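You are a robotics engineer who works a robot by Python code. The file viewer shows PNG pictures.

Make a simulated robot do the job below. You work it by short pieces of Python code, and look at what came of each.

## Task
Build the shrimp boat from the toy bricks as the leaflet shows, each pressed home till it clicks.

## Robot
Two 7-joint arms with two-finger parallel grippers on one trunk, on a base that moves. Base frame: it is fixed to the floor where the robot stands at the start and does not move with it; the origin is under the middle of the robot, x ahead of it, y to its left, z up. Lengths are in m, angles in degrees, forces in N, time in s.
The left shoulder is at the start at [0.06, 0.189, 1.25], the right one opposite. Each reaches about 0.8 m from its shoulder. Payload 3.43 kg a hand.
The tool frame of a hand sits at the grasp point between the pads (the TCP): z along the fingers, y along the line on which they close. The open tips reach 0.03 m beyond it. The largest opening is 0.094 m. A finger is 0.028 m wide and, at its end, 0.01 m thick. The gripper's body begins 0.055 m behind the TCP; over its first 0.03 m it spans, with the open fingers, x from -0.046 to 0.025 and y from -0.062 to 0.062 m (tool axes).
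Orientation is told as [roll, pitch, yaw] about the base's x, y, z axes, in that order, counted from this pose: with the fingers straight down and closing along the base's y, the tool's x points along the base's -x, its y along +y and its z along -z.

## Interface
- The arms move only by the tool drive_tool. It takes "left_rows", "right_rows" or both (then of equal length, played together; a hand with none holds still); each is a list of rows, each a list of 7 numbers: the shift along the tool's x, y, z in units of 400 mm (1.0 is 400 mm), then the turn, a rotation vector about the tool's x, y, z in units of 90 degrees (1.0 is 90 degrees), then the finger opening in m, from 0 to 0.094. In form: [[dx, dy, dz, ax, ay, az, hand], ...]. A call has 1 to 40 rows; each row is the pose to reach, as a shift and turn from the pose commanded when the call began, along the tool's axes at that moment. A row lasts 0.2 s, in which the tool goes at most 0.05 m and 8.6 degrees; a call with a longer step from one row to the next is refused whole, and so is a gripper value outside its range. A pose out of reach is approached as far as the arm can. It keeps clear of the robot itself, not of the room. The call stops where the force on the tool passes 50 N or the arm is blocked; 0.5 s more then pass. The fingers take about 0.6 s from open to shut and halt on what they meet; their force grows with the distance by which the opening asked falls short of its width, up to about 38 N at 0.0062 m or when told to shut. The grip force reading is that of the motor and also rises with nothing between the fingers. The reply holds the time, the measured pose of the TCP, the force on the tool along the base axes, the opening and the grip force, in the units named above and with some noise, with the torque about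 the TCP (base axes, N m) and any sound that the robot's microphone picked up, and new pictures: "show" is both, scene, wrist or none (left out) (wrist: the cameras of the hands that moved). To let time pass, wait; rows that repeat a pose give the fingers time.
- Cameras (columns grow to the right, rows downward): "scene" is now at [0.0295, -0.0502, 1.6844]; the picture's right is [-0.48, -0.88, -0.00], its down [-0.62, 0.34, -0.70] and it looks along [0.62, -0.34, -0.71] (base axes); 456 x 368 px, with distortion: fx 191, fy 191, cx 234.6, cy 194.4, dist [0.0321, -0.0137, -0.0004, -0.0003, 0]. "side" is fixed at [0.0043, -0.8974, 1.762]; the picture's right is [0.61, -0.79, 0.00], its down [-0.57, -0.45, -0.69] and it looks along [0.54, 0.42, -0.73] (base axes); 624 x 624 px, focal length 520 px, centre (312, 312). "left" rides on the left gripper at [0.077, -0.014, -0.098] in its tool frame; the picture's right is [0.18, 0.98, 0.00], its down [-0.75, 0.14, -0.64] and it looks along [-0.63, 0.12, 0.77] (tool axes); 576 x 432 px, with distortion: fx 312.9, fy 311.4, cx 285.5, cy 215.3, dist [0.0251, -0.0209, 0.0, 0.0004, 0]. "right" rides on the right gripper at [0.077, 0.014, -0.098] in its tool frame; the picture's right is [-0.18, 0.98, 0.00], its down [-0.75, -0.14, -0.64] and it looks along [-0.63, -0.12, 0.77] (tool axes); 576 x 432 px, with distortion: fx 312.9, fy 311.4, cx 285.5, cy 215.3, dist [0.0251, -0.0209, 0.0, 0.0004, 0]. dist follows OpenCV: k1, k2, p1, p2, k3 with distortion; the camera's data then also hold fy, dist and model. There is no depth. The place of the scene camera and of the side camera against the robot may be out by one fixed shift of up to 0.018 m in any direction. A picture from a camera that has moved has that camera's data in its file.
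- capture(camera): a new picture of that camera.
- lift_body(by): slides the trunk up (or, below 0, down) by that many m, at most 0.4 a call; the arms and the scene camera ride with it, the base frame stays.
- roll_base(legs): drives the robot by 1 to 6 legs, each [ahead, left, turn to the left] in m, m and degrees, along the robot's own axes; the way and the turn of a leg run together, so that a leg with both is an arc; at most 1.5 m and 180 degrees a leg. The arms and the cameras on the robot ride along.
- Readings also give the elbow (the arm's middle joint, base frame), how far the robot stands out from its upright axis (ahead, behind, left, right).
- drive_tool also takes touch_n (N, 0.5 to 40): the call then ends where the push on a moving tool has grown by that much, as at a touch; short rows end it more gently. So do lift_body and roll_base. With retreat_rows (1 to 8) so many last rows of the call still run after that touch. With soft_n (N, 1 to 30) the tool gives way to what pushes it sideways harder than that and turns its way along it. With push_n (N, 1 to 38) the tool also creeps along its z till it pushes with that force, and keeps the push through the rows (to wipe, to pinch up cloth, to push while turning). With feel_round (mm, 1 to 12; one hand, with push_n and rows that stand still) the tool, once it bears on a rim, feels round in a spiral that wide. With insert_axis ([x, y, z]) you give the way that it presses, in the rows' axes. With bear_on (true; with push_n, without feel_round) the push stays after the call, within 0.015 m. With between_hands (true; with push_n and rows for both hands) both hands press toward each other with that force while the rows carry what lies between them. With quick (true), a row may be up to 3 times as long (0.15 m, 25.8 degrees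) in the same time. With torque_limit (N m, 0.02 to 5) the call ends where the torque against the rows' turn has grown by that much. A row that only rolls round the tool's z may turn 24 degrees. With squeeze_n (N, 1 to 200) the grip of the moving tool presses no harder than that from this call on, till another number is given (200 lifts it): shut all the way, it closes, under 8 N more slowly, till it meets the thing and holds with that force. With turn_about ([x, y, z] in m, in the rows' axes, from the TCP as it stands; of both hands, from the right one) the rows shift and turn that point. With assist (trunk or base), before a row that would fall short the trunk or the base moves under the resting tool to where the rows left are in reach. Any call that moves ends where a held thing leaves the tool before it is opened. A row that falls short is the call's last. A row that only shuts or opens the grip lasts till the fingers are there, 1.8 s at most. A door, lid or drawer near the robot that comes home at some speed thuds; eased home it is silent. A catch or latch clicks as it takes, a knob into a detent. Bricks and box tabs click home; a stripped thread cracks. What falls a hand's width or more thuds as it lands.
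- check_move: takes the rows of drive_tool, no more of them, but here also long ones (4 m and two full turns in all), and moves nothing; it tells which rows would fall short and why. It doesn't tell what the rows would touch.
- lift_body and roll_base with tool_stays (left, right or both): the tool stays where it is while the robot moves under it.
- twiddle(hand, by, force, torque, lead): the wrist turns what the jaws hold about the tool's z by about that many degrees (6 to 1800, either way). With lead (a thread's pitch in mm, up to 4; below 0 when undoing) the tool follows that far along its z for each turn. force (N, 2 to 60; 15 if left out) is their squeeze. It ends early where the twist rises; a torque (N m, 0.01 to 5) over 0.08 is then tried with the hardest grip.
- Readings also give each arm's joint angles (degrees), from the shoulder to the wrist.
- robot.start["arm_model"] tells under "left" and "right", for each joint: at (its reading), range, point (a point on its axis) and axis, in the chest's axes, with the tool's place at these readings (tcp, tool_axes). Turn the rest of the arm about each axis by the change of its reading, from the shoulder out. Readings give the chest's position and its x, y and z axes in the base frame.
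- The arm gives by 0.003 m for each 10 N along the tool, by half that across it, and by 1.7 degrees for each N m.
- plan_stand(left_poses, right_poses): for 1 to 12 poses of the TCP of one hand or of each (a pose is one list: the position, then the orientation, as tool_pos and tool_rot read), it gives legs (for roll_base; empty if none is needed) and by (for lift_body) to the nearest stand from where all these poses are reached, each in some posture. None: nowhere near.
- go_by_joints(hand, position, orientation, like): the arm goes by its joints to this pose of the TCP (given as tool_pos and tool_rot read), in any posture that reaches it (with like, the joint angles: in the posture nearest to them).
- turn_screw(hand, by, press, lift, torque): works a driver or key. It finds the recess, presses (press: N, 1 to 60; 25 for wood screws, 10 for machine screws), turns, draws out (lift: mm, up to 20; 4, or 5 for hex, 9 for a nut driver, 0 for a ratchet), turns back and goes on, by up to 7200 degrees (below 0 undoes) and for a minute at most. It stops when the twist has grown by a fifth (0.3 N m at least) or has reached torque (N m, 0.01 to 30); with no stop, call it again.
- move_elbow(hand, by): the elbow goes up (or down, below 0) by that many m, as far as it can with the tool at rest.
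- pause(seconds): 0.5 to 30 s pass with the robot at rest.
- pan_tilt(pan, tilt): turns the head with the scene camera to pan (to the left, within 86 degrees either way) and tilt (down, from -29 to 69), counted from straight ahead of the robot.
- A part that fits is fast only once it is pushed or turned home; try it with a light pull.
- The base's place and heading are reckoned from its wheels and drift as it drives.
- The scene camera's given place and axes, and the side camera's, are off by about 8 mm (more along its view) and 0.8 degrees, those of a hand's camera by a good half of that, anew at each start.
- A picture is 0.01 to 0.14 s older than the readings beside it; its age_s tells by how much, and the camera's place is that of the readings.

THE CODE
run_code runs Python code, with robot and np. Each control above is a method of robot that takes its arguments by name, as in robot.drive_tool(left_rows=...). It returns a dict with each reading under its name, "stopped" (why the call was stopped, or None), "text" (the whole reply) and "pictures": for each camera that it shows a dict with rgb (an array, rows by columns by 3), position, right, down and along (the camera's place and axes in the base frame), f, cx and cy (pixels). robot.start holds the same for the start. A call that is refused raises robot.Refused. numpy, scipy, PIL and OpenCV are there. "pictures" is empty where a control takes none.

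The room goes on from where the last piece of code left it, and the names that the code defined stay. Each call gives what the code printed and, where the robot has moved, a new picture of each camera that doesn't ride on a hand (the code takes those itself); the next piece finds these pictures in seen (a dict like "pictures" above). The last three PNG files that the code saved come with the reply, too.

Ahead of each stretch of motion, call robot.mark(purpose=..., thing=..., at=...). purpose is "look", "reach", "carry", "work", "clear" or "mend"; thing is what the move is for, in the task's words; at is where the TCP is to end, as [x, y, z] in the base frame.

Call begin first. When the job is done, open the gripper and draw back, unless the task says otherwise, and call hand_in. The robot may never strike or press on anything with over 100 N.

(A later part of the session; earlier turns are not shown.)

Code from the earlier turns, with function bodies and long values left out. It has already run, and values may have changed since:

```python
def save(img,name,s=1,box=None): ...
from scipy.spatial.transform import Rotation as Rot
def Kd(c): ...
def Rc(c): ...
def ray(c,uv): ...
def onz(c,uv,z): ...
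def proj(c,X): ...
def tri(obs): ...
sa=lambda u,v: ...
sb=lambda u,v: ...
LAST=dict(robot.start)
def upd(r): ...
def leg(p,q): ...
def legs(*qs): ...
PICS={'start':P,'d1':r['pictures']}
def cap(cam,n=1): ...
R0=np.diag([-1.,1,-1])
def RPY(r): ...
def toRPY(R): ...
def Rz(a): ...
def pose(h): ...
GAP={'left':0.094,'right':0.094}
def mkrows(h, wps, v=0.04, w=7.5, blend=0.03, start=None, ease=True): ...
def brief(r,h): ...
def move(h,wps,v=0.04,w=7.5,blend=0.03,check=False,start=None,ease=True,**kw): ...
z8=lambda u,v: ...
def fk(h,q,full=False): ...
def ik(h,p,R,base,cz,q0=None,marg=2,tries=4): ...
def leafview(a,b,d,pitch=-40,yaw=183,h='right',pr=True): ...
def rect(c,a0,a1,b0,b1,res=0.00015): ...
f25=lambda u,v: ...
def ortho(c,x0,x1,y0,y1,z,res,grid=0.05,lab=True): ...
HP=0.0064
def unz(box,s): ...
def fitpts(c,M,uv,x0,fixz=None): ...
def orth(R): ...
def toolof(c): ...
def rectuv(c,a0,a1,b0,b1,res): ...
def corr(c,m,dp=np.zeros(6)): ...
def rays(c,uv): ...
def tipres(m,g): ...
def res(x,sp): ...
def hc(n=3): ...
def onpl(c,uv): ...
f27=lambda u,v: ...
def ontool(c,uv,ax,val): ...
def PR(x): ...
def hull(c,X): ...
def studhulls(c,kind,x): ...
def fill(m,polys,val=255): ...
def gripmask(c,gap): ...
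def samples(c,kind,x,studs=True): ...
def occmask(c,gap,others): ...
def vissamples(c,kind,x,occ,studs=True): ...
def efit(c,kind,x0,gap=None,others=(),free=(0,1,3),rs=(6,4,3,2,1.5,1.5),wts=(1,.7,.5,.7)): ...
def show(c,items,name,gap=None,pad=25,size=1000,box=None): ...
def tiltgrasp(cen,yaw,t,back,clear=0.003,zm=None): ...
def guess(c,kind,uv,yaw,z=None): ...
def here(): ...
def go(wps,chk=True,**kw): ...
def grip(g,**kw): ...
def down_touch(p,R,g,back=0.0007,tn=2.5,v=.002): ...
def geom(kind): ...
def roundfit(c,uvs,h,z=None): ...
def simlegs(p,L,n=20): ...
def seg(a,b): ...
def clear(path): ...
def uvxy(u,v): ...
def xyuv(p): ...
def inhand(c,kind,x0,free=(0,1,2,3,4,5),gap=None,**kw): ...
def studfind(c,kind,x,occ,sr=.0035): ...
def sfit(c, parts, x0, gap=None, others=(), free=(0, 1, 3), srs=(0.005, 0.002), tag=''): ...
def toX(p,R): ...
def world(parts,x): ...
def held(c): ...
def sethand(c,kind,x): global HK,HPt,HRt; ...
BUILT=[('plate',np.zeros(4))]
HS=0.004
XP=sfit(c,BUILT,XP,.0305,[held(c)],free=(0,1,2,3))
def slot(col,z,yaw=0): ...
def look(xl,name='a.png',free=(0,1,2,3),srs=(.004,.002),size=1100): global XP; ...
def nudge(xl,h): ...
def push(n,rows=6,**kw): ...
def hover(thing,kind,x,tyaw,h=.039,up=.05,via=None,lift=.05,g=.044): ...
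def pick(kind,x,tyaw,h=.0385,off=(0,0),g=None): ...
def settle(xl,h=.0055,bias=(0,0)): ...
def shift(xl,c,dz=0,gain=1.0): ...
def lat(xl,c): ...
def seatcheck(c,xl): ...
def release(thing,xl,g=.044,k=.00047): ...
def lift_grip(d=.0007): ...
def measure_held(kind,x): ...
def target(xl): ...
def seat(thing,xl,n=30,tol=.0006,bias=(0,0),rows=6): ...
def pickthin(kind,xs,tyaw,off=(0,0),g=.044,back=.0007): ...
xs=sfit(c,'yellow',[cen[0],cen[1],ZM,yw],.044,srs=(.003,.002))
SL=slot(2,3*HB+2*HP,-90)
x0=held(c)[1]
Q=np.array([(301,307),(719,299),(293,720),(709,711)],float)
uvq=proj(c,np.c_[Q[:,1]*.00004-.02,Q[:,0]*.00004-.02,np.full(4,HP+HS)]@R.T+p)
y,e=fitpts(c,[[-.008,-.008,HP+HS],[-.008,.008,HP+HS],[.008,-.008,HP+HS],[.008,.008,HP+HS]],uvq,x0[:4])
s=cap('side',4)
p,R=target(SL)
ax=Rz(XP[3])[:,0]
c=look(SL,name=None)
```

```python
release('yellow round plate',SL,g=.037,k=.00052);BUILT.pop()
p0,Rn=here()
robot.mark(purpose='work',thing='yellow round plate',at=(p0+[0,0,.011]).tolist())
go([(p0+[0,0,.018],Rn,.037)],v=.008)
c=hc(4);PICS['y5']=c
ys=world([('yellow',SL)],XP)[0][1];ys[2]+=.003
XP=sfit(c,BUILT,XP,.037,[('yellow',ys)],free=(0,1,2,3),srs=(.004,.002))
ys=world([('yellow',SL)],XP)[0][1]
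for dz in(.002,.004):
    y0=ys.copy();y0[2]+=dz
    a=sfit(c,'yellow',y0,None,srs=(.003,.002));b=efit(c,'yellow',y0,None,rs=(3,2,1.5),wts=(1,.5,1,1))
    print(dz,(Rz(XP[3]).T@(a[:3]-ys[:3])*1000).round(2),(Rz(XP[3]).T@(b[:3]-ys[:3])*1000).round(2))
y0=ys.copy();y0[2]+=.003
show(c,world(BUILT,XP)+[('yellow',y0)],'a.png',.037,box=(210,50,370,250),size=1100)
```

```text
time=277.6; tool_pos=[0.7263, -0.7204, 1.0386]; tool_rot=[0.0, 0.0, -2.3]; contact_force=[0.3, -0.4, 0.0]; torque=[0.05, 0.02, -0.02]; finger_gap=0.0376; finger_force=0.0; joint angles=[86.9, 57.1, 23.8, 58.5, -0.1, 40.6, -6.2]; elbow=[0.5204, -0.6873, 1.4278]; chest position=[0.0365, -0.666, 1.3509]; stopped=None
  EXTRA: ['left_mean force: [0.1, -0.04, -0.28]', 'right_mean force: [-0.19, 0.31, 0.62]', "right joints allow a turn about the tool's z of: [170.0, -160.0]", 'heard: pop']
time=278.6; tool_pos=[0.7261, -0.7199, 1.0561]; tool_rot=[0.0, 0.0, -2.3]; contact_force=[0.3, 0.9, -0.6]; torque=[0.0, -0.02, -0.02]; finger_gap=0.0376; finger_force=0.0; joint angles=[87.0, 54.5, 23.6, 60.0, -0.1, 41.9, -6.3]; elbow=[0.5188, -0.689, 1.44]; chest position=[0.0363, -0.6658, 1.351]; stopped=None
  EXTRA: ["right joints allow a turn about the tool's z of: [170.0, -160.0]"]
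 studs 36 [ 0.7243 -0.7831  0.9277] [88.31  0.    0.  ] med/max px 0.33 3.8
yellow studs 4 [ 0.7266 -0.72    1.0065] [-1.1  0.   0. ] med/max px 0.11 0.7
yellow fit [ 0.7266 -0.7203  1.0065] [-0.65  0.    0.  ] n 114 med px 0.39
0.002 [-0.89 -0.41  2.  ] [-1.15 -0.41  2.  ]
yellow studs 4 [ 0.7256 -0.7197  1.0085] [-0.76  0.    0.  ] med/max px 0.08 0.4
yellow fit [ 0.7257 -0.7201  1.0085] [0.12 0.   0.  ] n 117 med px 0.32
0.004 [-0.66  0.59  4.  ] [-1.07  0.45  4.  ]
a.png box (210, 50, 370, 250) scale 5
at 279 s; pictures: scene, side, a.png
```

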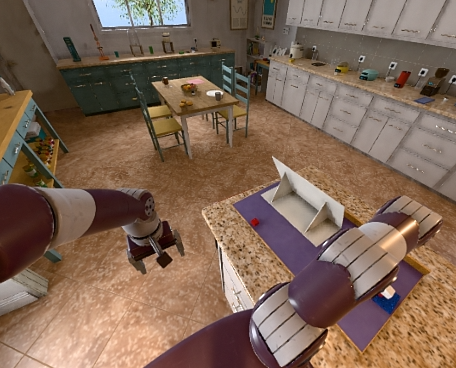

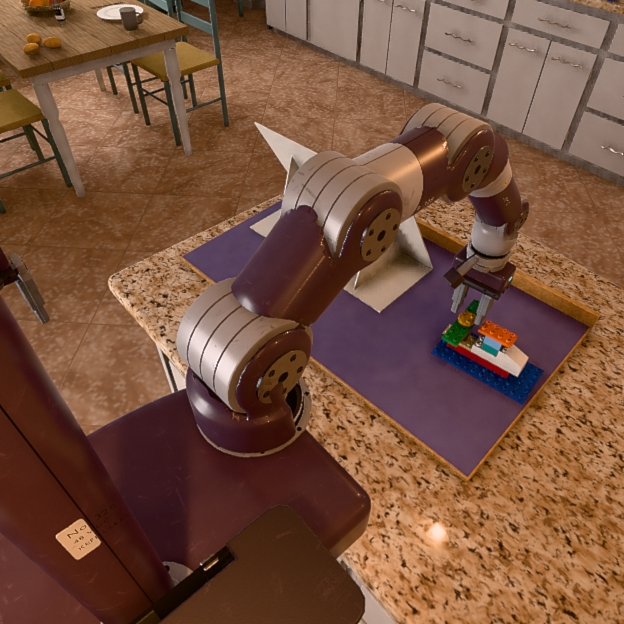

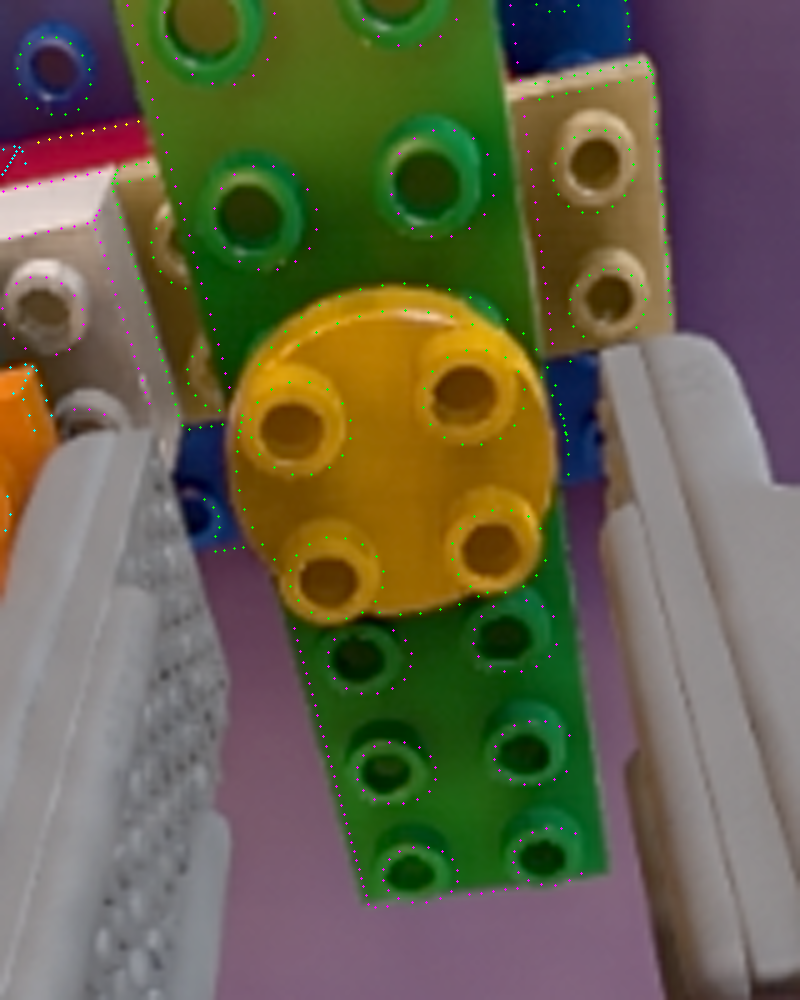

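```python
NAMES=['plate','red1','red2','white','tan','teal','slope','lblue','brown1','brown2','orange','green','yellow']
def audit(c,gap,extra=()):
    Wp=world(BUILT,XP)
    xp=sfit(c,'plate',XP,gap,Wp[1:]+list(extra),free=(0,1,2,3),srs=(.004,.002),tag='plate')
    Wp=world(BUILT,xp)
    for i,(k,x) in enumerate(Wp):
        if i==0:continue
        Ms,Us,Sc=studfind(c,k,x,occmask(c,gap,Wp[i+1:]+list(extra)),.004)
        if len(Ms)==0:continue
        p,R=PR(x);X=Ms@R.T+p
        d=np.array([Rz(xp[3]).T@(onz(c,u,q[2])-q) for u,q in zip(Us,X)])[:,:2]*1000
        print('  ',NAMES[i],' '.join(f'({a:.1f},{b:.1f})' for a,b in d))
        if len(Ms)>=6:
            y=sfit(c,k,x,gap,Wp[i+1:]+list(extra),free=range(6),srs=(.004,.002),tag='     ');print('      off mm',(Rz(xp[3]).T@(y[:3]-x[:3])*1000).round(2),'deg',(y[3:]-x[3:]).round(2))
    return xp
c=PICS['y5'];xp=audit(c,.0376,[('yellow',y0)])
show(c,world(BUILT,xp)+[('yellow',y0)],'a.png',.0376,box=(0,0,400,280),size=1600)
ks_=[k for k in PICS if k.startswith('k')];print(ks_[-4:])
for k in ks_[-3:]:
    print(k);cc=PICS[k];audit(cc,.0305,[held(cc)])
s=cap('side',6);save(s['rgb'],'b.png',10,(425,285,550,405))
```

```text
plate studs 18 [ 0.7238 -0.7828  0.9274] [88.75  0.    0.  ] med/max px 0.12 0.5
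   tan (0.2,-0.4) (0.2,-0.4)
   orange (-0.5,-0.6) (-0.4,-0.5) (-0.5,-0.8) (-0.4,-0.7) (-0.4,-0.7) (-0.4,-0.9)
      studs 6 [ 0.7242 -0.7827  1.0114] [88.56 -0.26 -0.53] med/max px 0.0 0.0
      off mm [ 0.08 -0.41  0.77] deg [-0.19 -0.26 -0.53]
   green (-1.6,-0.8) (-1.5,-0.9) (-1.5,-0.5) (-1.4,-0.8) (-1.8,-0.9) (-1.8,-1.3) (-1.9,-0.7) (-1.8,-1.3)
      studs 10 [ 0.7257 -0.72    0.9988] [-1.48  1.86  0.41] med/max px 0.06 0.6
      off mm [-1.25 -0.51  0.93] deg [-0.23  1.86  0.41]
a.png box (0, 0, 400, 280) scale 4
['k98', 'k99', 'k100', 'k101']
k99
plate studs 18 [ 0.7251 -0.7818  0.9282] [88.9  0.   0. ] med/max px 0.1 0.3
   white (-0.1,-0.1)
   tan (0.1,-0.2)
   orange (-0.4,-0.5) (-0.3,-0.5) (-0.5,-0.6) (-0.3,-0.5) (-0.4,-0.7) (-0.3,-0.7) (-0.3,-0.8)
      studs 7 [ 0.7257 -0.782   1.0117] [88.61 -0.34 -0.18] med/max px 0.05 0.2
      off mm [-0.17 -0.55  0.28] deg [-0.28 -0.34 -0.18]
   green (-0.1,-0.7) (0.1,-0.7) (-0.1,-0.4) (0.1,-0.5) (-0.2,-0.5) (-0.3,-0.5)
      studs 6 [ 0.7268 -0.7181  0.9988] [-1.36 -0.88  0.28] med/max px 0.11 0.5
      off mm [-0.24 -0.43  0.22] deg [-0.26 -0.88  0.28]
k100
plate studs 18 [ 0.7249 -0.7822  0.9283] [88.78  0.    0.  ] med/max px 0.1 0.4
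   white (-0.2,-0.3)
   tan (-0.0,-0.5)
   orange (-0.8,-0.6) (-0.7,-0.5) (-0.7,-0.7) (-0.7,-0.6) (-0.7,-0.8) (-0.7,-0.9) (-0.7,-0.9)
      studs 7 [ 0.7254 -0.7827  1.0118] [88.45  0.32 -0.14] med/max px 0.07 0.2
      off mm [-0.47 -0.5   0.32] deg [-0.33  0.32 -0.14]
   green (-0.4,-0.6) (-0.2,-0.6) (-0.3,-0.3) (-0.2,-0.5) (-0.7,-0.7) (-0.6,-0.7)
      studs 6 [ 0.7267 -0.7189  0.9989] [-1.49 -1.68  0.16] med/max px 0.13 0.7
      off mm [-0.7  -0.45  0.22] deg [-0.27 -1.68  0.16]
k101
plate studs 18 [ 0.724  -0.7828  0.928 ] [88.78  0.    0.  ] med/max px 0.12 0.5
   white (0.8,1.0)
   tan (0.1,-0.5)
   orange (-0.7,-0.6) (-0.6,-0.4) (-0.7,-0.6) (-0.6,-0.5) (-0.7,-0.8) (-0.5,-0.7) (-0.5,-0.8)
      studs 7 [ 0.7243 -0.7828  1.0119] [88.5  -0.16 -0.38] med/max px 0.04 0.1
      off mm [-0.03 -0.25  0.76] deg [-0.28 -0.16 -0.38]
   green (-0.2,-0.6) (-0.0,-0.7) (-0.1,-0.4) (-0.1,-0.5) (-0.6,-0.6) (-0.6,-0.6)
      studs 6 [ 0.7262 -0.7195  0.9979] [-1.55 -2.3  -0.06] med/max px 0.1 0.7
      off mm [-0.75 -0.8  -0.51] deg [-0.34 -2.3  -0.06]
at 279 s; pictures: a.png, b.png
```

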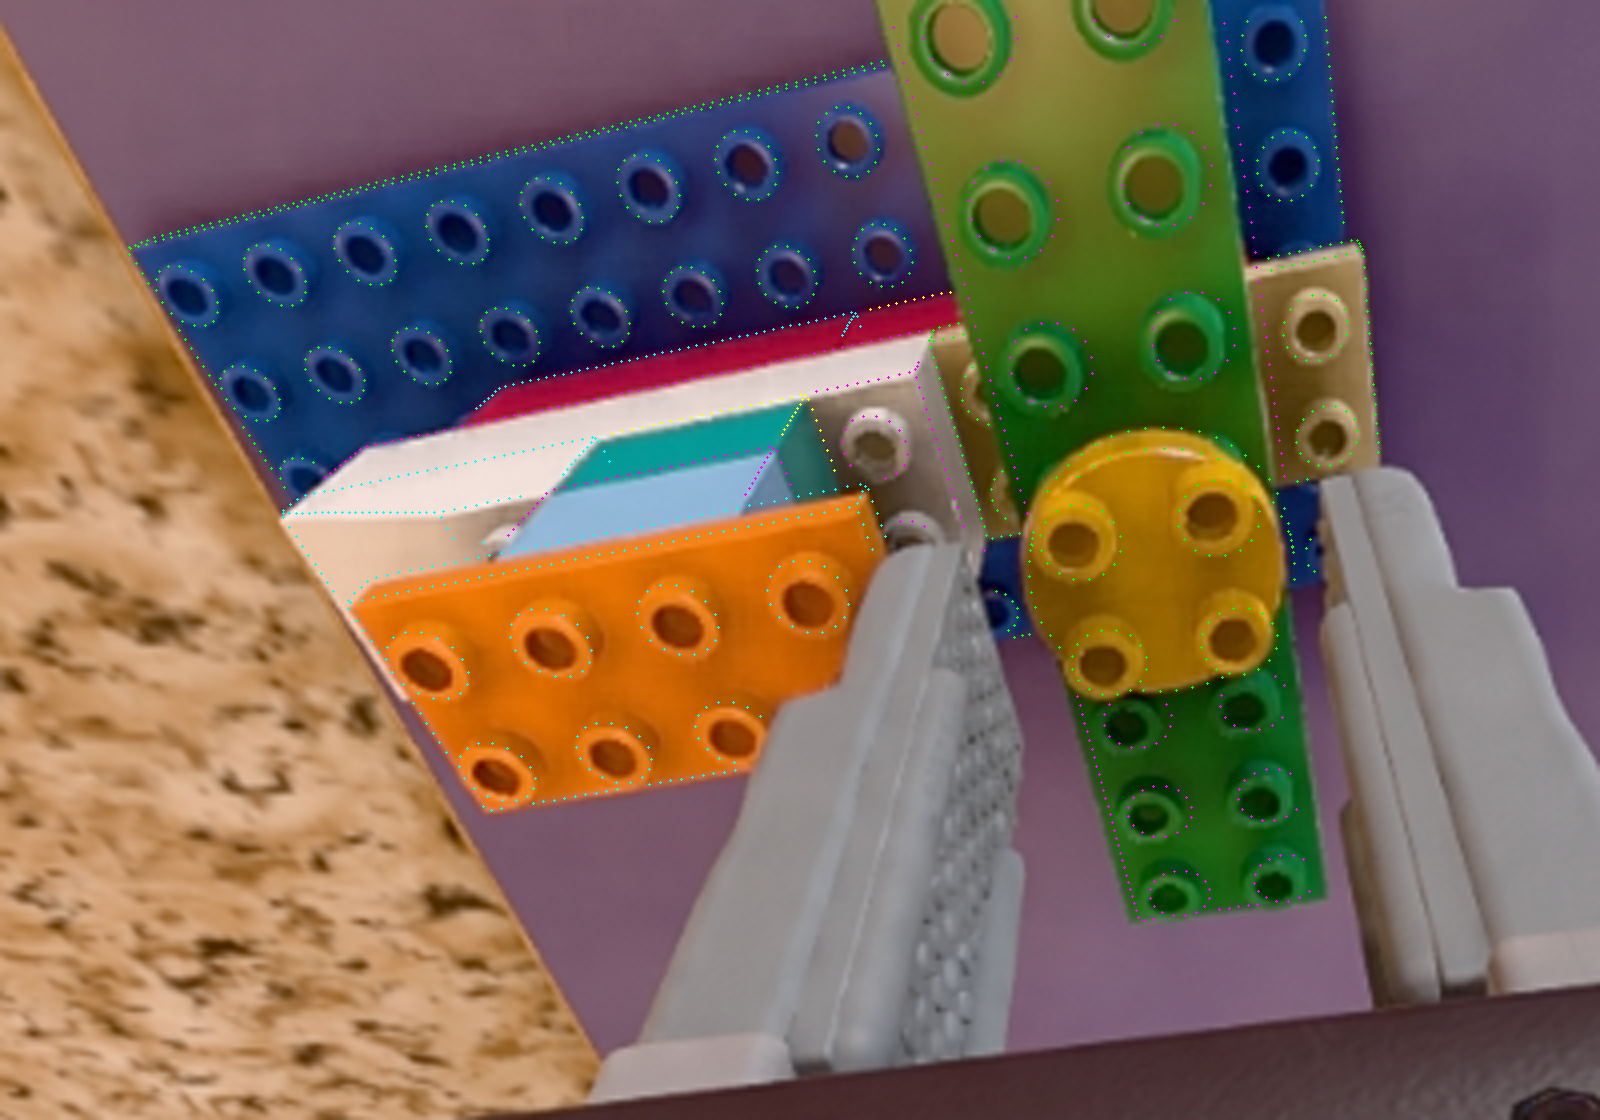

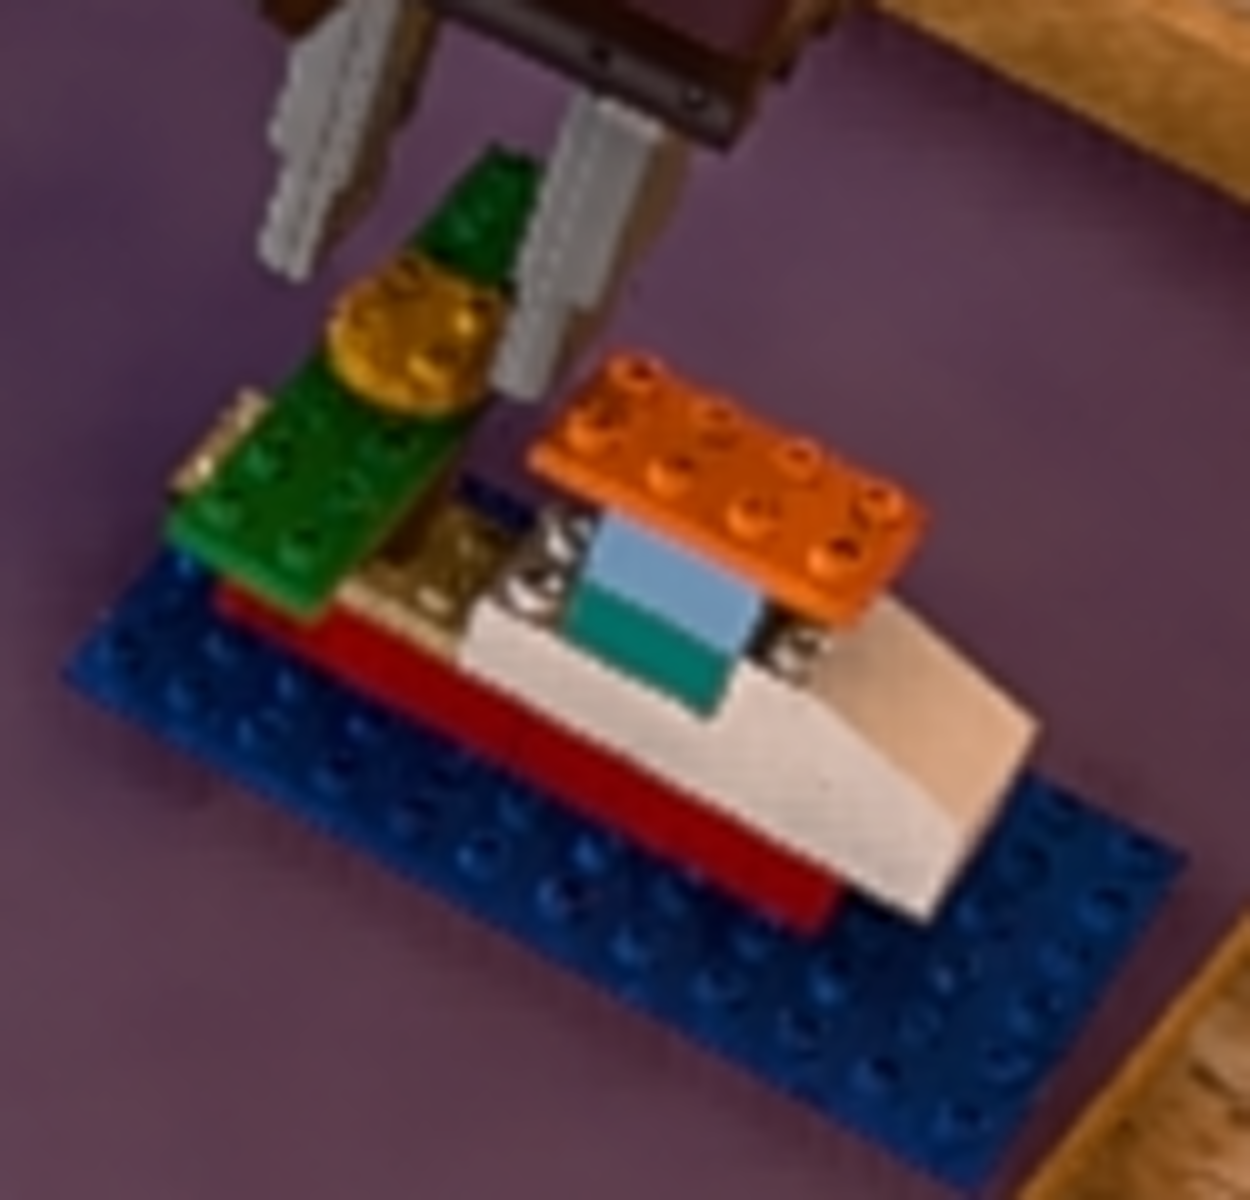

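```python
print(here(), GAP, xp, XP, SL)
print(BUILT)
c=hc(3)
save(c['rgb'],'now.png',2)
```

```text
(array([ 0.72624766, -0.71926774,  1.05543294]), array([[-9.99245889e-01,  3.87536166e-02, -2.41044627e-03],
       [ 3.87560301e-02,  9.99248239e-01, -9.62746673e-04],
       [ 2.37132427e-03, -1.05543998e-03, -9.99996631e-01]])) {'left': 0.094, 'right': 0.037} [ 0.72381534 -0.78276547  0.92744315 88.75101148  0.          0.        ] [ 0.72431529 -0.78306631  0.92769244 88.30679253  0.          0.        ] [ 6.40e-02  0.00e+00  7.68e-02 -9.00e+01]
[('plate', array([0., 0., 0., 0.])), ('red', array([0.048 , 0.    , 0.0064, 0.    ])), ('red', array([-0.016 ,  0.    ,  0.0064,  0.    ])), ('white', array([-0.016 ,  0.    ,  0.0256,  0.    ])), ('p24', array([0.064 , 0.    , 0.0256, 0.    ])), ('b22', array([0.    , 0.    , 0.0448, 0.    ])), ('slope', array([-4.00e-02,  0.00e+00,  4.48e-02,  1.80e+02])), ('b22', array([0.   , 0.   , 0.064, 0.   ])), ('brown', array([0.064, 0.   , 0.032, 0.   ])), ('brown', array([0.064 , 0.    , 0.0512, 0.    ])), ('p24', array([0.    , 0.    , 0.0832, 0.    ])), ('green', array([ 6.40e-02,  0.00e+00,  7.04e-02, -9.00e+01]))]
at 279 s; pictures: now.png
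```

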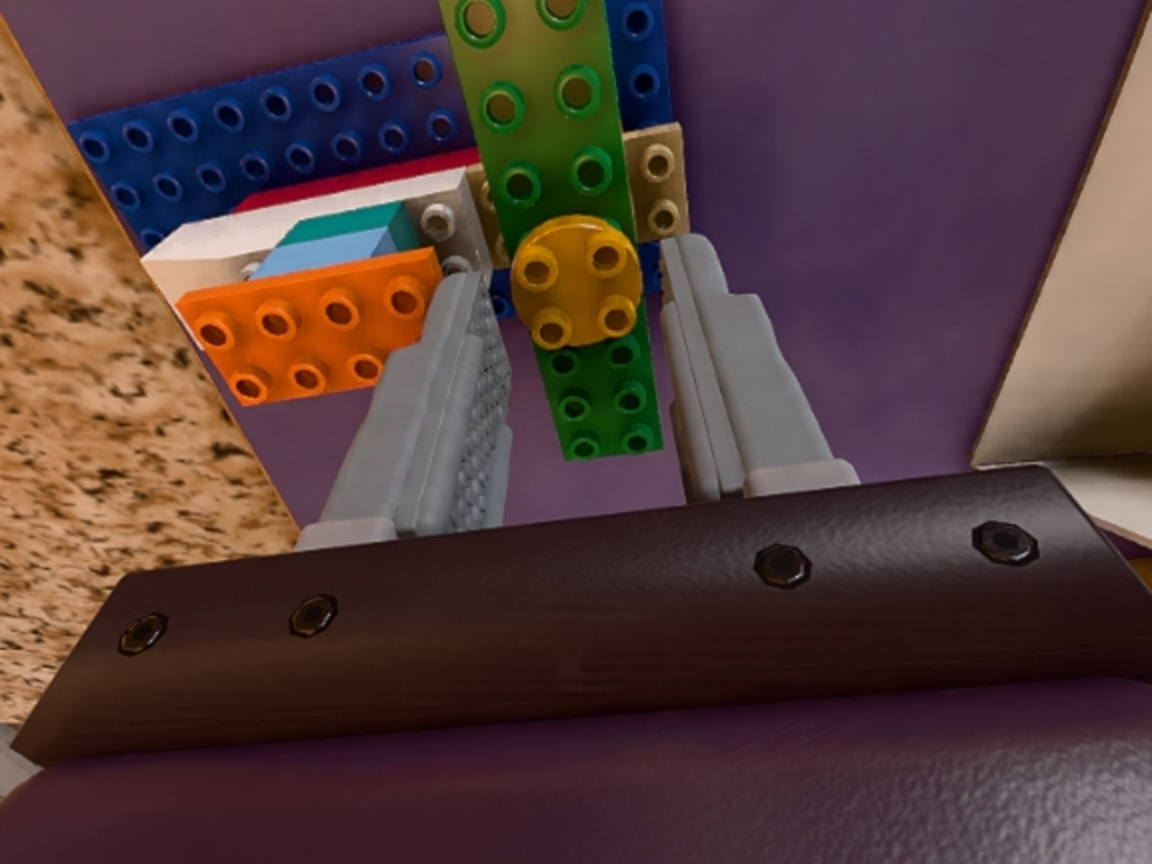

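```python
c=hc(5)
XP=xp.copy()
Wp=world(BUILT,XP)
yw=world([('yellow',SL)],XP)[0][1]
print('yellow slot',yw)
y0=yw.copy();y0[2]+=.0035;y0[1]-=.0015
yy=sfit(c,'yellow',y0,.0376,[],free=(0,1,2,3),srs=(.004,.002),tag='yellow')
print(yy,(yy[:3]-yw[:3])*1000)
xp=audit(c,.0376,[('yellow',yy)])
s=cap('side',5);sc=cap('scene',5)
for cc,n in((s,'side'),(sc,'scene')):
    u=proj(cc,np.array([[0.7255,-0.74,0.985]]))[0];print(n,u)
    u=u.astype(int)
    w=60 if n=='side' else 35
    save(cc['rgb'],n+'_z.png',8 if n=='side' else 12,(max(0,u[0]-w),max(0,u[1]-w),u[0]+w,u[1]+w))
```

```text
yellow slot [ 0.72521036 -0.71878067  1.00424315 -1.24898852  0.          0.        ]
yellow studs 4 [ 0.726  -0.7199  1.0078] [-0.93  0.    0.  ] med/max px 0.12 0.5
[ 0.7259908  -0.71987677  1.00776701 -0.92998136  0.          0.        ] [ 0.78043796 -1.09609877  3.52386253]
plate studs 18 [ 0.7238 -0.7828  0.9274] [88.76  0.    0.  ] med/max px 0.12 0.5
   tan (0.1,-0.4) (0.2,-0.4)
   orange (-0.5,-0.6) (-0.4,-0.5) (-0.5,-0.8) (-0.5,-0.7) (-0.4,-0.7) (-0.4,-0.9)
      studs 6 [ 0.7241 -0.7826  1.0115] [88.57 -0.16 -0.52] med/max px 0.02 0.1
      off mm [ 0.16 -0.33  0.9 ] deg [-0.19 -0.16 -0.52]
   green (-1.6,-0.8) (-1.5,-1.0) (-1.5,-0.6) (-1.4,-0.9) (-1.8,-0.9) (-1.8,-1.3) (-1.9,-0.8) (-1.8,-1.4)
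      studs 9 [ 0.7259 -0.7201  0.9984] [-1.47  1.81  0.14] med/max px 0.06 0.5
      off mm [-1.29 -0.72  0.51] deg [-0.22  1.81  0.14]
side [474.11470965 337.72827367]
scene [365.18550043 271.03135691]
at 279 s; pictures: side_z.png, scene_z.png
```

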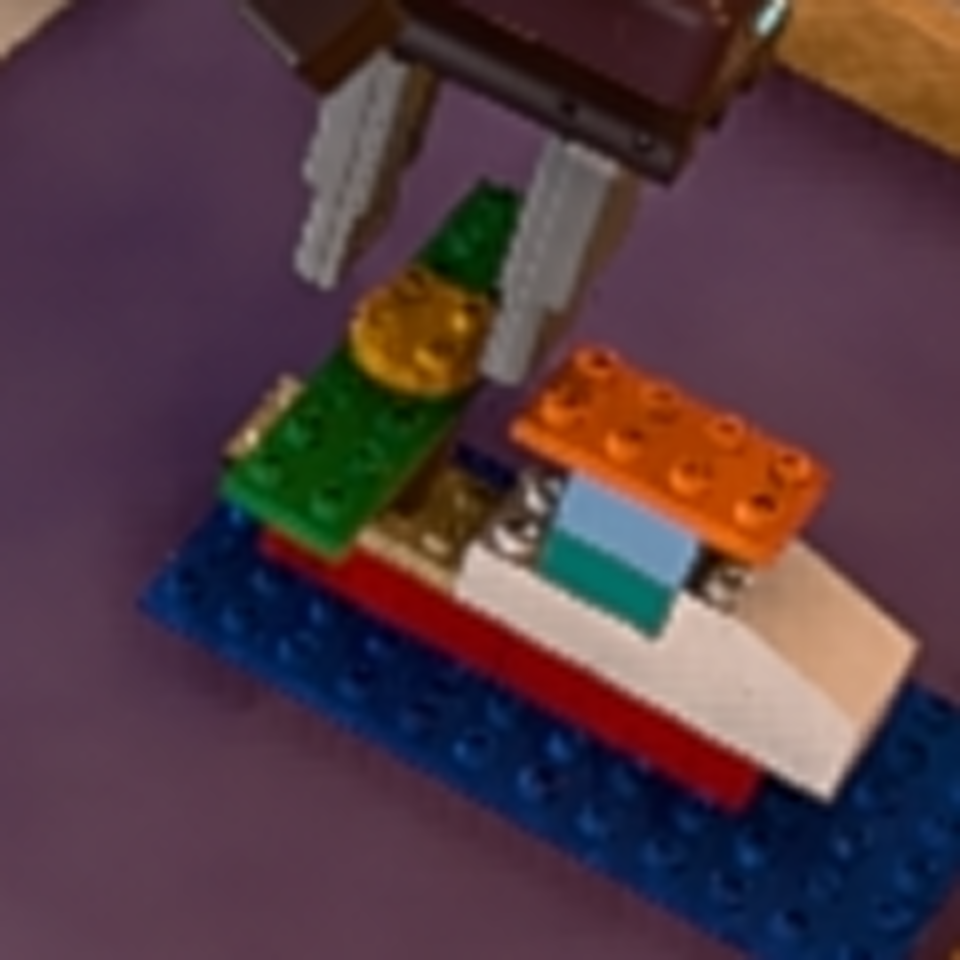

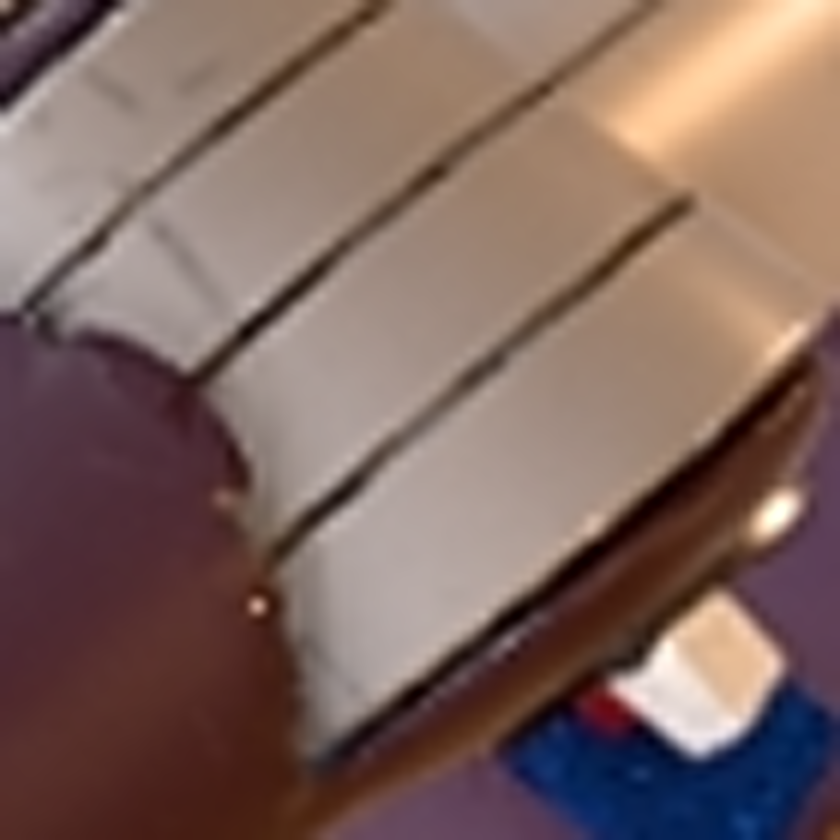

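```python
Rt=RPY([0,0,-2.3])
robot.mark(purpose='mend',thing='yellow round plate on the mast',at=[0.7256,-0.7190,1.048])
r=go([([0.7258,-0.7192,1.0565],Rt,.005)],ease=False)
print(LAST['right_finger_gap'])
c=hc(2);save(c['rgb'],'now.png',2)
```

```text
time=279.3; tool_pos=[0.726, -0.7207, 1.056]; tool_rot=[0.4, -0.1, -2.3]; contact_force=[-0.3, 1.0, -0.1]; torque=[0.01, -0.02, 0.0]; finger_gap=0.0049; finger_force=0.1; joint angles=[87.2, 54.2, 23.8, 60.3, 0.6, 41.5, -6.9]; elbow=[0.5176, -0.6911, 1.4428]; chest position=[0.0363, -0.6659, 1.351]; stopped=None
  EXTRA: ["right joints allow a turn about the tool's z of: [170.0, -160.0]"]
0.0049
at 279 s; pictures: scene, side, now.png
```

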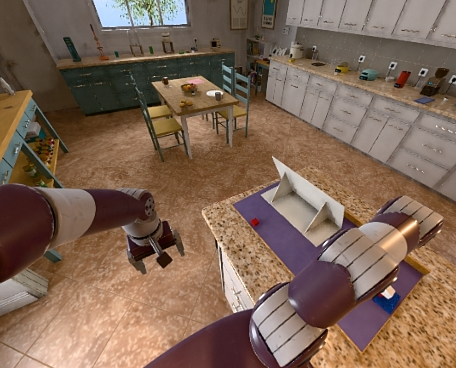

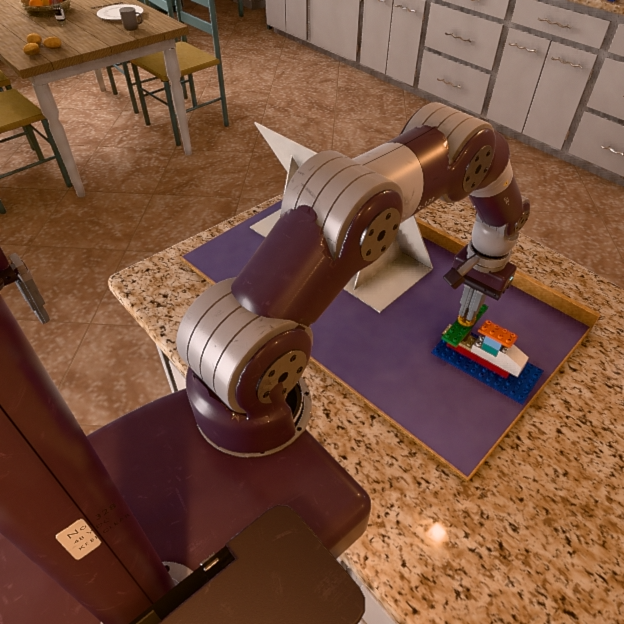

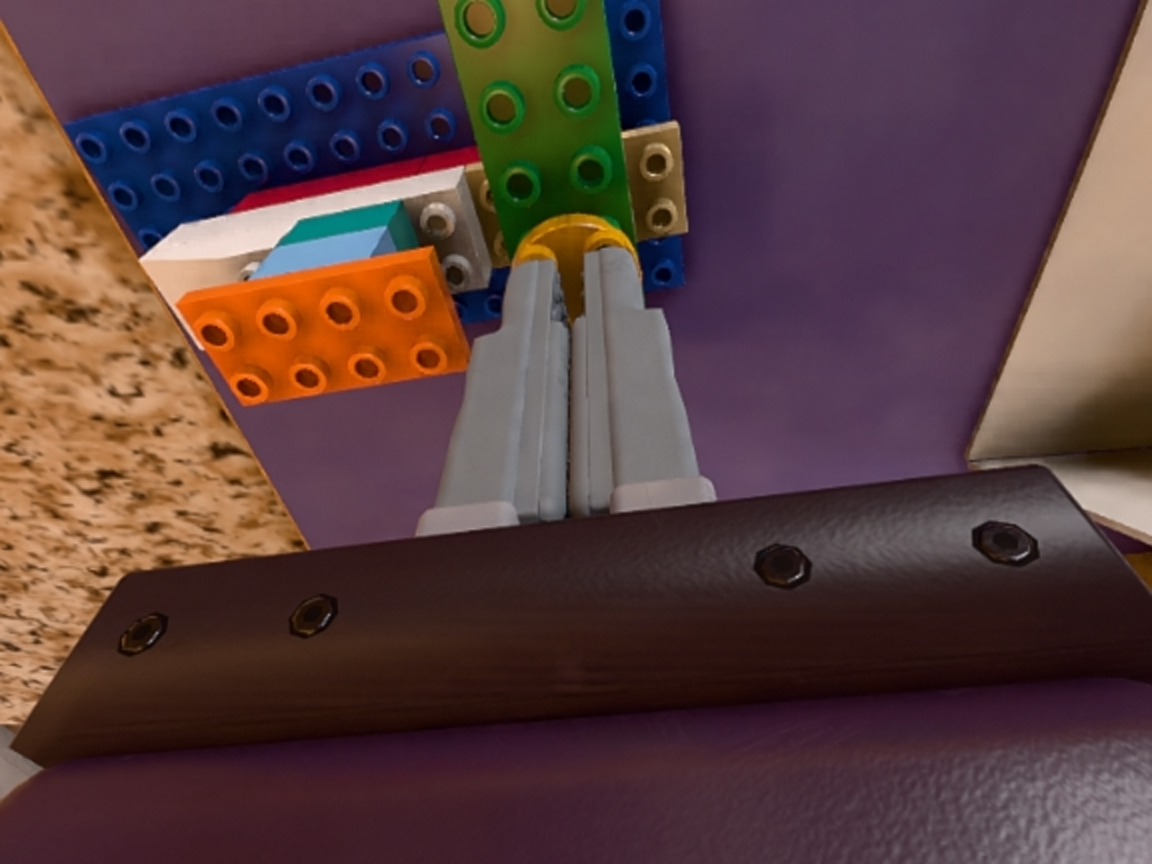

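```python
print(here())
r=down_touch([0.7258,-0.7190,1.047],Rt,.005,back=0,tn=3,v=.002)
c=hc(3);print(c['tp'])
xp2=audit(c,.005,[('yellow',yy)])
save(c['rgb'],'now.png',2)
```

```text
(array([ 0.72683511, -0.71969616,  1.05729099]), array([[-0.99922378,  0.039222  ,  0.00367013],
       [ 0.03924096,  0.99921601,  0.00524592],
       [-0.0034615 ,  0.00538587, -0.99997951]]))
time=280.9; tool_pos=[0.7238, -0.7203, 1.052]; tool_rot=[0.2, -0.1, -2.2]; contact_force=[0.9, 0.2, 0.2]; torque=[-0.03, -0.02, 0.01]; finger_gap=0.0048; finger_force=0.1; joint angles=[87.1, 54.6, 24.1, 60.3, 0.4, 40.9, -6.7]; elbow=[0.5161, -0.6923, 1.4396]; chest position=[0.0365, -0.6659, 1.3509]; stopped=stopped in row 6 (right hand): the force on the tool changed by as much as was asked; the commanded pose now lies on the row's line, as far along as the tool got
  EXTRA: ["right joints allow a turn about the tool's z of: [170.0, -160.0]", "stopped in row 6 (right hand): the force on the tool changed by as much as was asked; the commanded pose now lies on the row's line, as far along as the tool got"]
[ 0.72505523 -0.71922512  1.0511428 ]
plate studs 19 [ 0.7243 -0.7829  0.9276] [88.67  0.    0.  ] med/max px 0.1 0.4
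   white (-0.1,-0.1)
   tan (0.1,-0.3) (-0.0,-0.2)
   orange (-0.4,-0.3) (-0.3,-0.2) (-0.4,-0.5) (-0.3,-0.3) (-0.5,-0.6) (-0.4,-0.5) (-0.4,-0.7) (-0.3,-0.7)
      studs 8 [ 0.7246 -0.783   1.0112] [ 8.833e+01 -8.000e-02 -2.800e-01] med/max px 0.03 0.1
      off mm [-0.06 -0.23  0.43] deg [-0.34 -0.08 -0.28]
   green (-1.5,-0.6) (-1.3,-0.8) (-1.4,-0.4) (-1.2,-0.5)
at 281 s; pictures: scene, side, now.png
```

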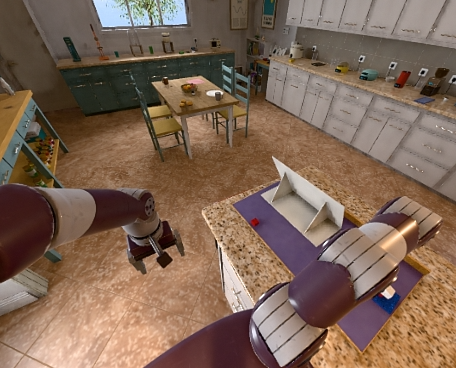

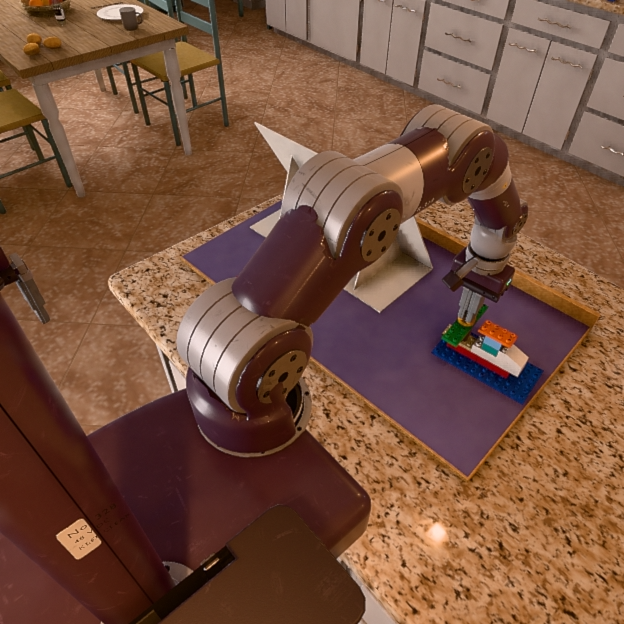

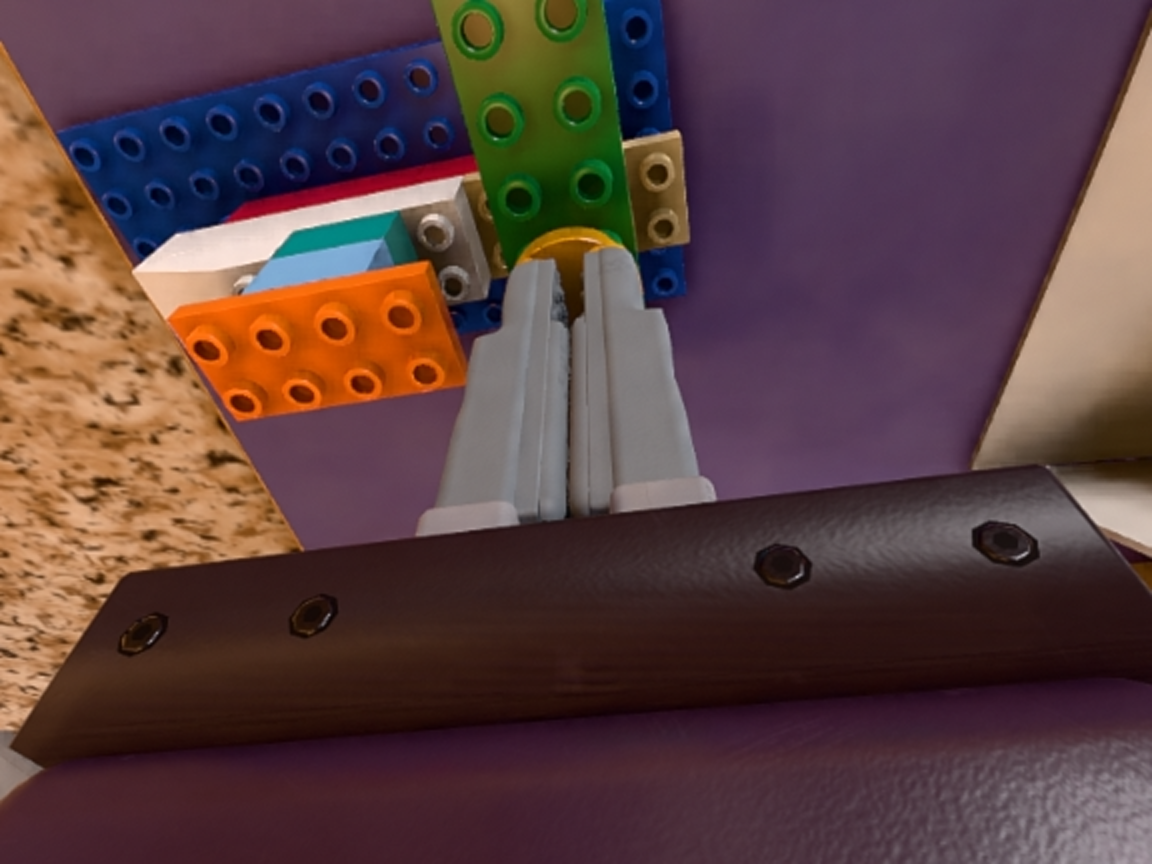

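```python
robot.mark(purpose='work',thing='yellow round plate on the mast',at=[0.7252,-0.7186,1.0475])
g=GAP['right']
rows=[[0,d/.4,0,0,0,0,g] for d in (0,.0003,.0006,.0008,.0008,.0008,.0008)]
r=upd(robot.drive_tool(right_rows=rows,push_n=28));brief(r,'right')
c=hc(3);print(c['tp'])
xp2=audit(c,.005,[('yellow',yw)])
save(c['rgb'],'now.png',2)
```

```text
time=282.6; tool_pos=[0.7231, -0.7194, 1.0492]; tool_rot=[0.0, -0.2, -2.2]; contact_force=[-3.7, 2.4, 27.4]; torque=[0.14, 0.19, -0.03]; finger_gap=0.0056; finger_force=1.2; joint angles=[86.9, 56.7, 23.2, 58.3, 0.0, 41.7, -6.3]; elbow=[0.5215, -0.6876, 1.4315]; chest position=[0.0307, -0.6663, 1.3507]; stopped=None
  EXTRA: ['left_mean force: [-0.05, -0.19, -0.42]', 'right_mean force: [-2.59, 1.95, 27.22]', "right joints allow a turn about the tool's z of: [170.0, -160.0]", 'heard: click, click']
[ 0.72667503 -0.71873078  1.04871992]
plate studs 13 [ 0.7259 -0.7833  0.9282] [88.75  0.    0.  ] med/max px 0.08 0.2
   white (-0.2,-0.1)
   tan (0.1,-0.4) (-0.0,-0.3)
   orange (-0.6,-0.5) (-0.5,-0.5) (-0.6,-0.6) (-0.4,-0.5) (-0.6,-0.8) (-0.4,-0.7) (-0.6,-0.9) (-0.5,-0.8)
      studs 8 [ 0.7264 -0.7836  1.0116] [ 8.835e+01 -5.000e-02 -1.500e-01] med/max px 0.04 0.2
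      off mm [-0.39 -0.53  0.23] deg [-0.4  -0.05 -0.15]
   green (-2.3,-1.9) (-0.2,-0.7) (-0.2,-0.7) (-0.3,-0.5) (-0.1,-0.6)
at 283 s; pictures: scene, side, now.png
```

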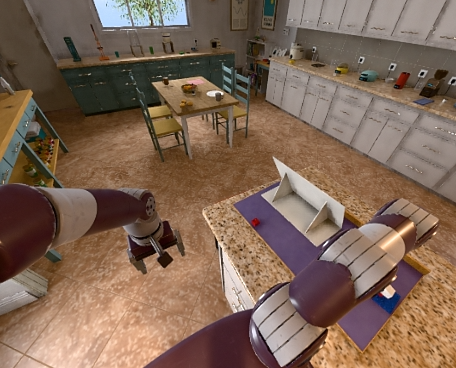

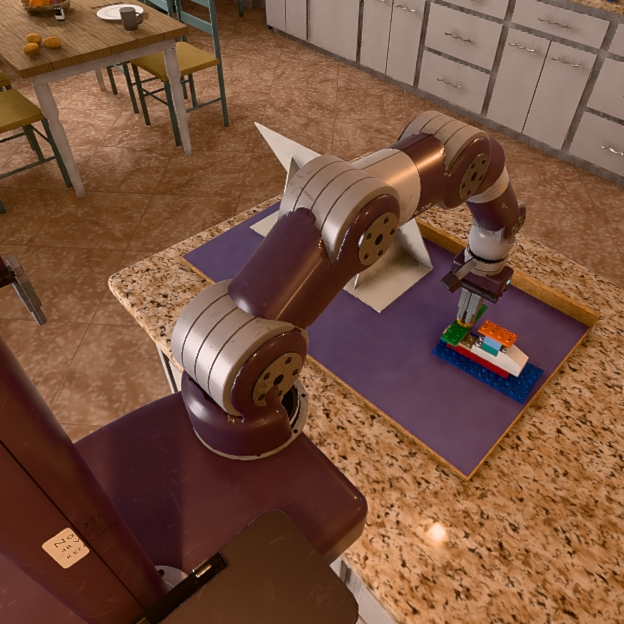

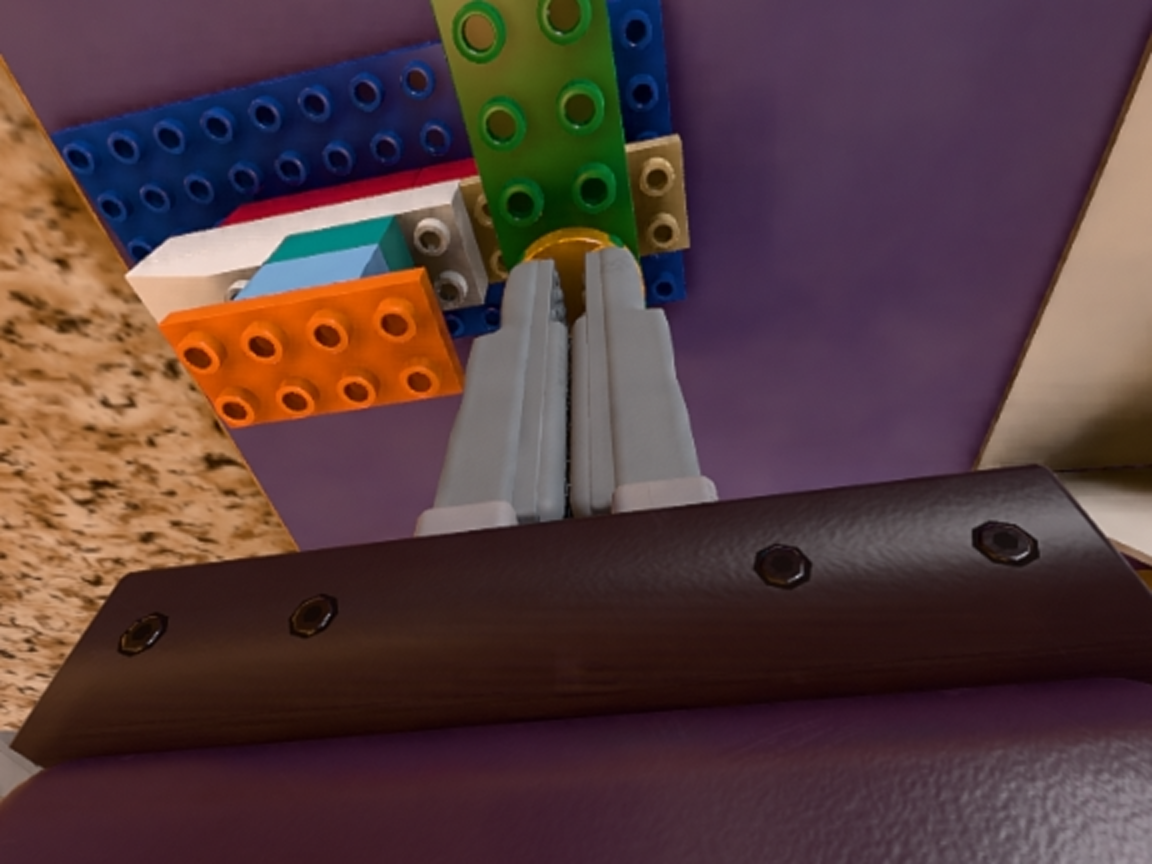

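```python
robot.mark(purpose='clear',thing='shrimp boat',at=[0.7255,-0.719,1.085])
rows=[[0,0,-d/.4,0,0,0,gg] for d,gg in ((.006,g),(.013,g),(.022,g),(.036,.03),(.05,.07))]
r=upd(robot.drive_tool(right_rows=rows));GAP['right']=.07;brief(r,'right')
c=hc(5);print(c['tp'])
if len(BUILT)==12:
    BUILT.append(('yellow',SL))
print(NAMES)
if len(NAMES)<13: NAMES.append('yellow')
xp2=audit(c,.07)
save(c['rgb'],'now.png',2)
show(c,world(BUILT,xp2),'ov.png',.07)
```

```text
time=284.0; tool_pos=[0.7248, -0.7181, 1.0851]; tool_rot=[-0.3, 0.1, -2.8]; contact_force=[-0.2, 0.5, 0.7]; torque=[0.0, 0.02, 0.02]; finger_gap=0.0703; finger_force=0.2; joint angles=[86.7, 50.3, 23.5, 62.5, -0.4, 43.7, -5.2]; elbow=[0.5137, -0.6863, 1.4641]; chest position=[0.0373, -0.6668, 1.3518]; stopped=None
  EXTRA: ["right joints allow a turn about the tool's z of: [170.0, -160.0]"]
[ 0.72572059 -0.71895271  1.08369594]
['plate', 'red1', 'red2', 'white', 'tan', 'teal', 'slope', 'lblue', 'brown1', 'brown2', 'orange', 'green', 'yellow']
plate studs 18 [ 0.7248 -0.7841  0.9267] [88.69  0.    0.  ] med/max px 0.1 0.5
   tan (0.2,-0.4) (0.2,-0.2)
   orange (-0.7,-0.7) (-0.5,-0.6) (-0.5,-0.7) (-0.6,-0.8) (-0.6,-1.0) (-0.4,-1.0)
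      studs 6 [ 0.7255 -0.7846  1.01  ] [8.824e+01 9.000e-02 3.000e-02] med/max px 0.04 0.2
      off mm [-0.51 -0.72  0.15] deg [-0.44  0.09  0.03]
   green (-0.3,-0.8) (-0.1,-0.9) (-0.2,-0.7) (-0.1,-0.6) (-0.4,-0.8) (-0.4,-0.8) (-0.5,-0.9) (-0.4,-0.9) (-0.4,-0.8) (-0.5,-0.9)
      studs 10 [ 0.727  -0.7204  0.9973] [-1.48  0.01  0.02] med/max px 0.07 0.4
      off mm [-0.27 -0.73  0.2 ] deg [-0.17  0.01  0.02]
   yellow (-0.5,-0.8) (-0.2,-1.0) (-0.6,-0.8) (-0.4,-1.0)
ov.png box (32, 0, 362, 229) scale 3
at 284 s; pictures: scene, side, now.png, ov.png
```

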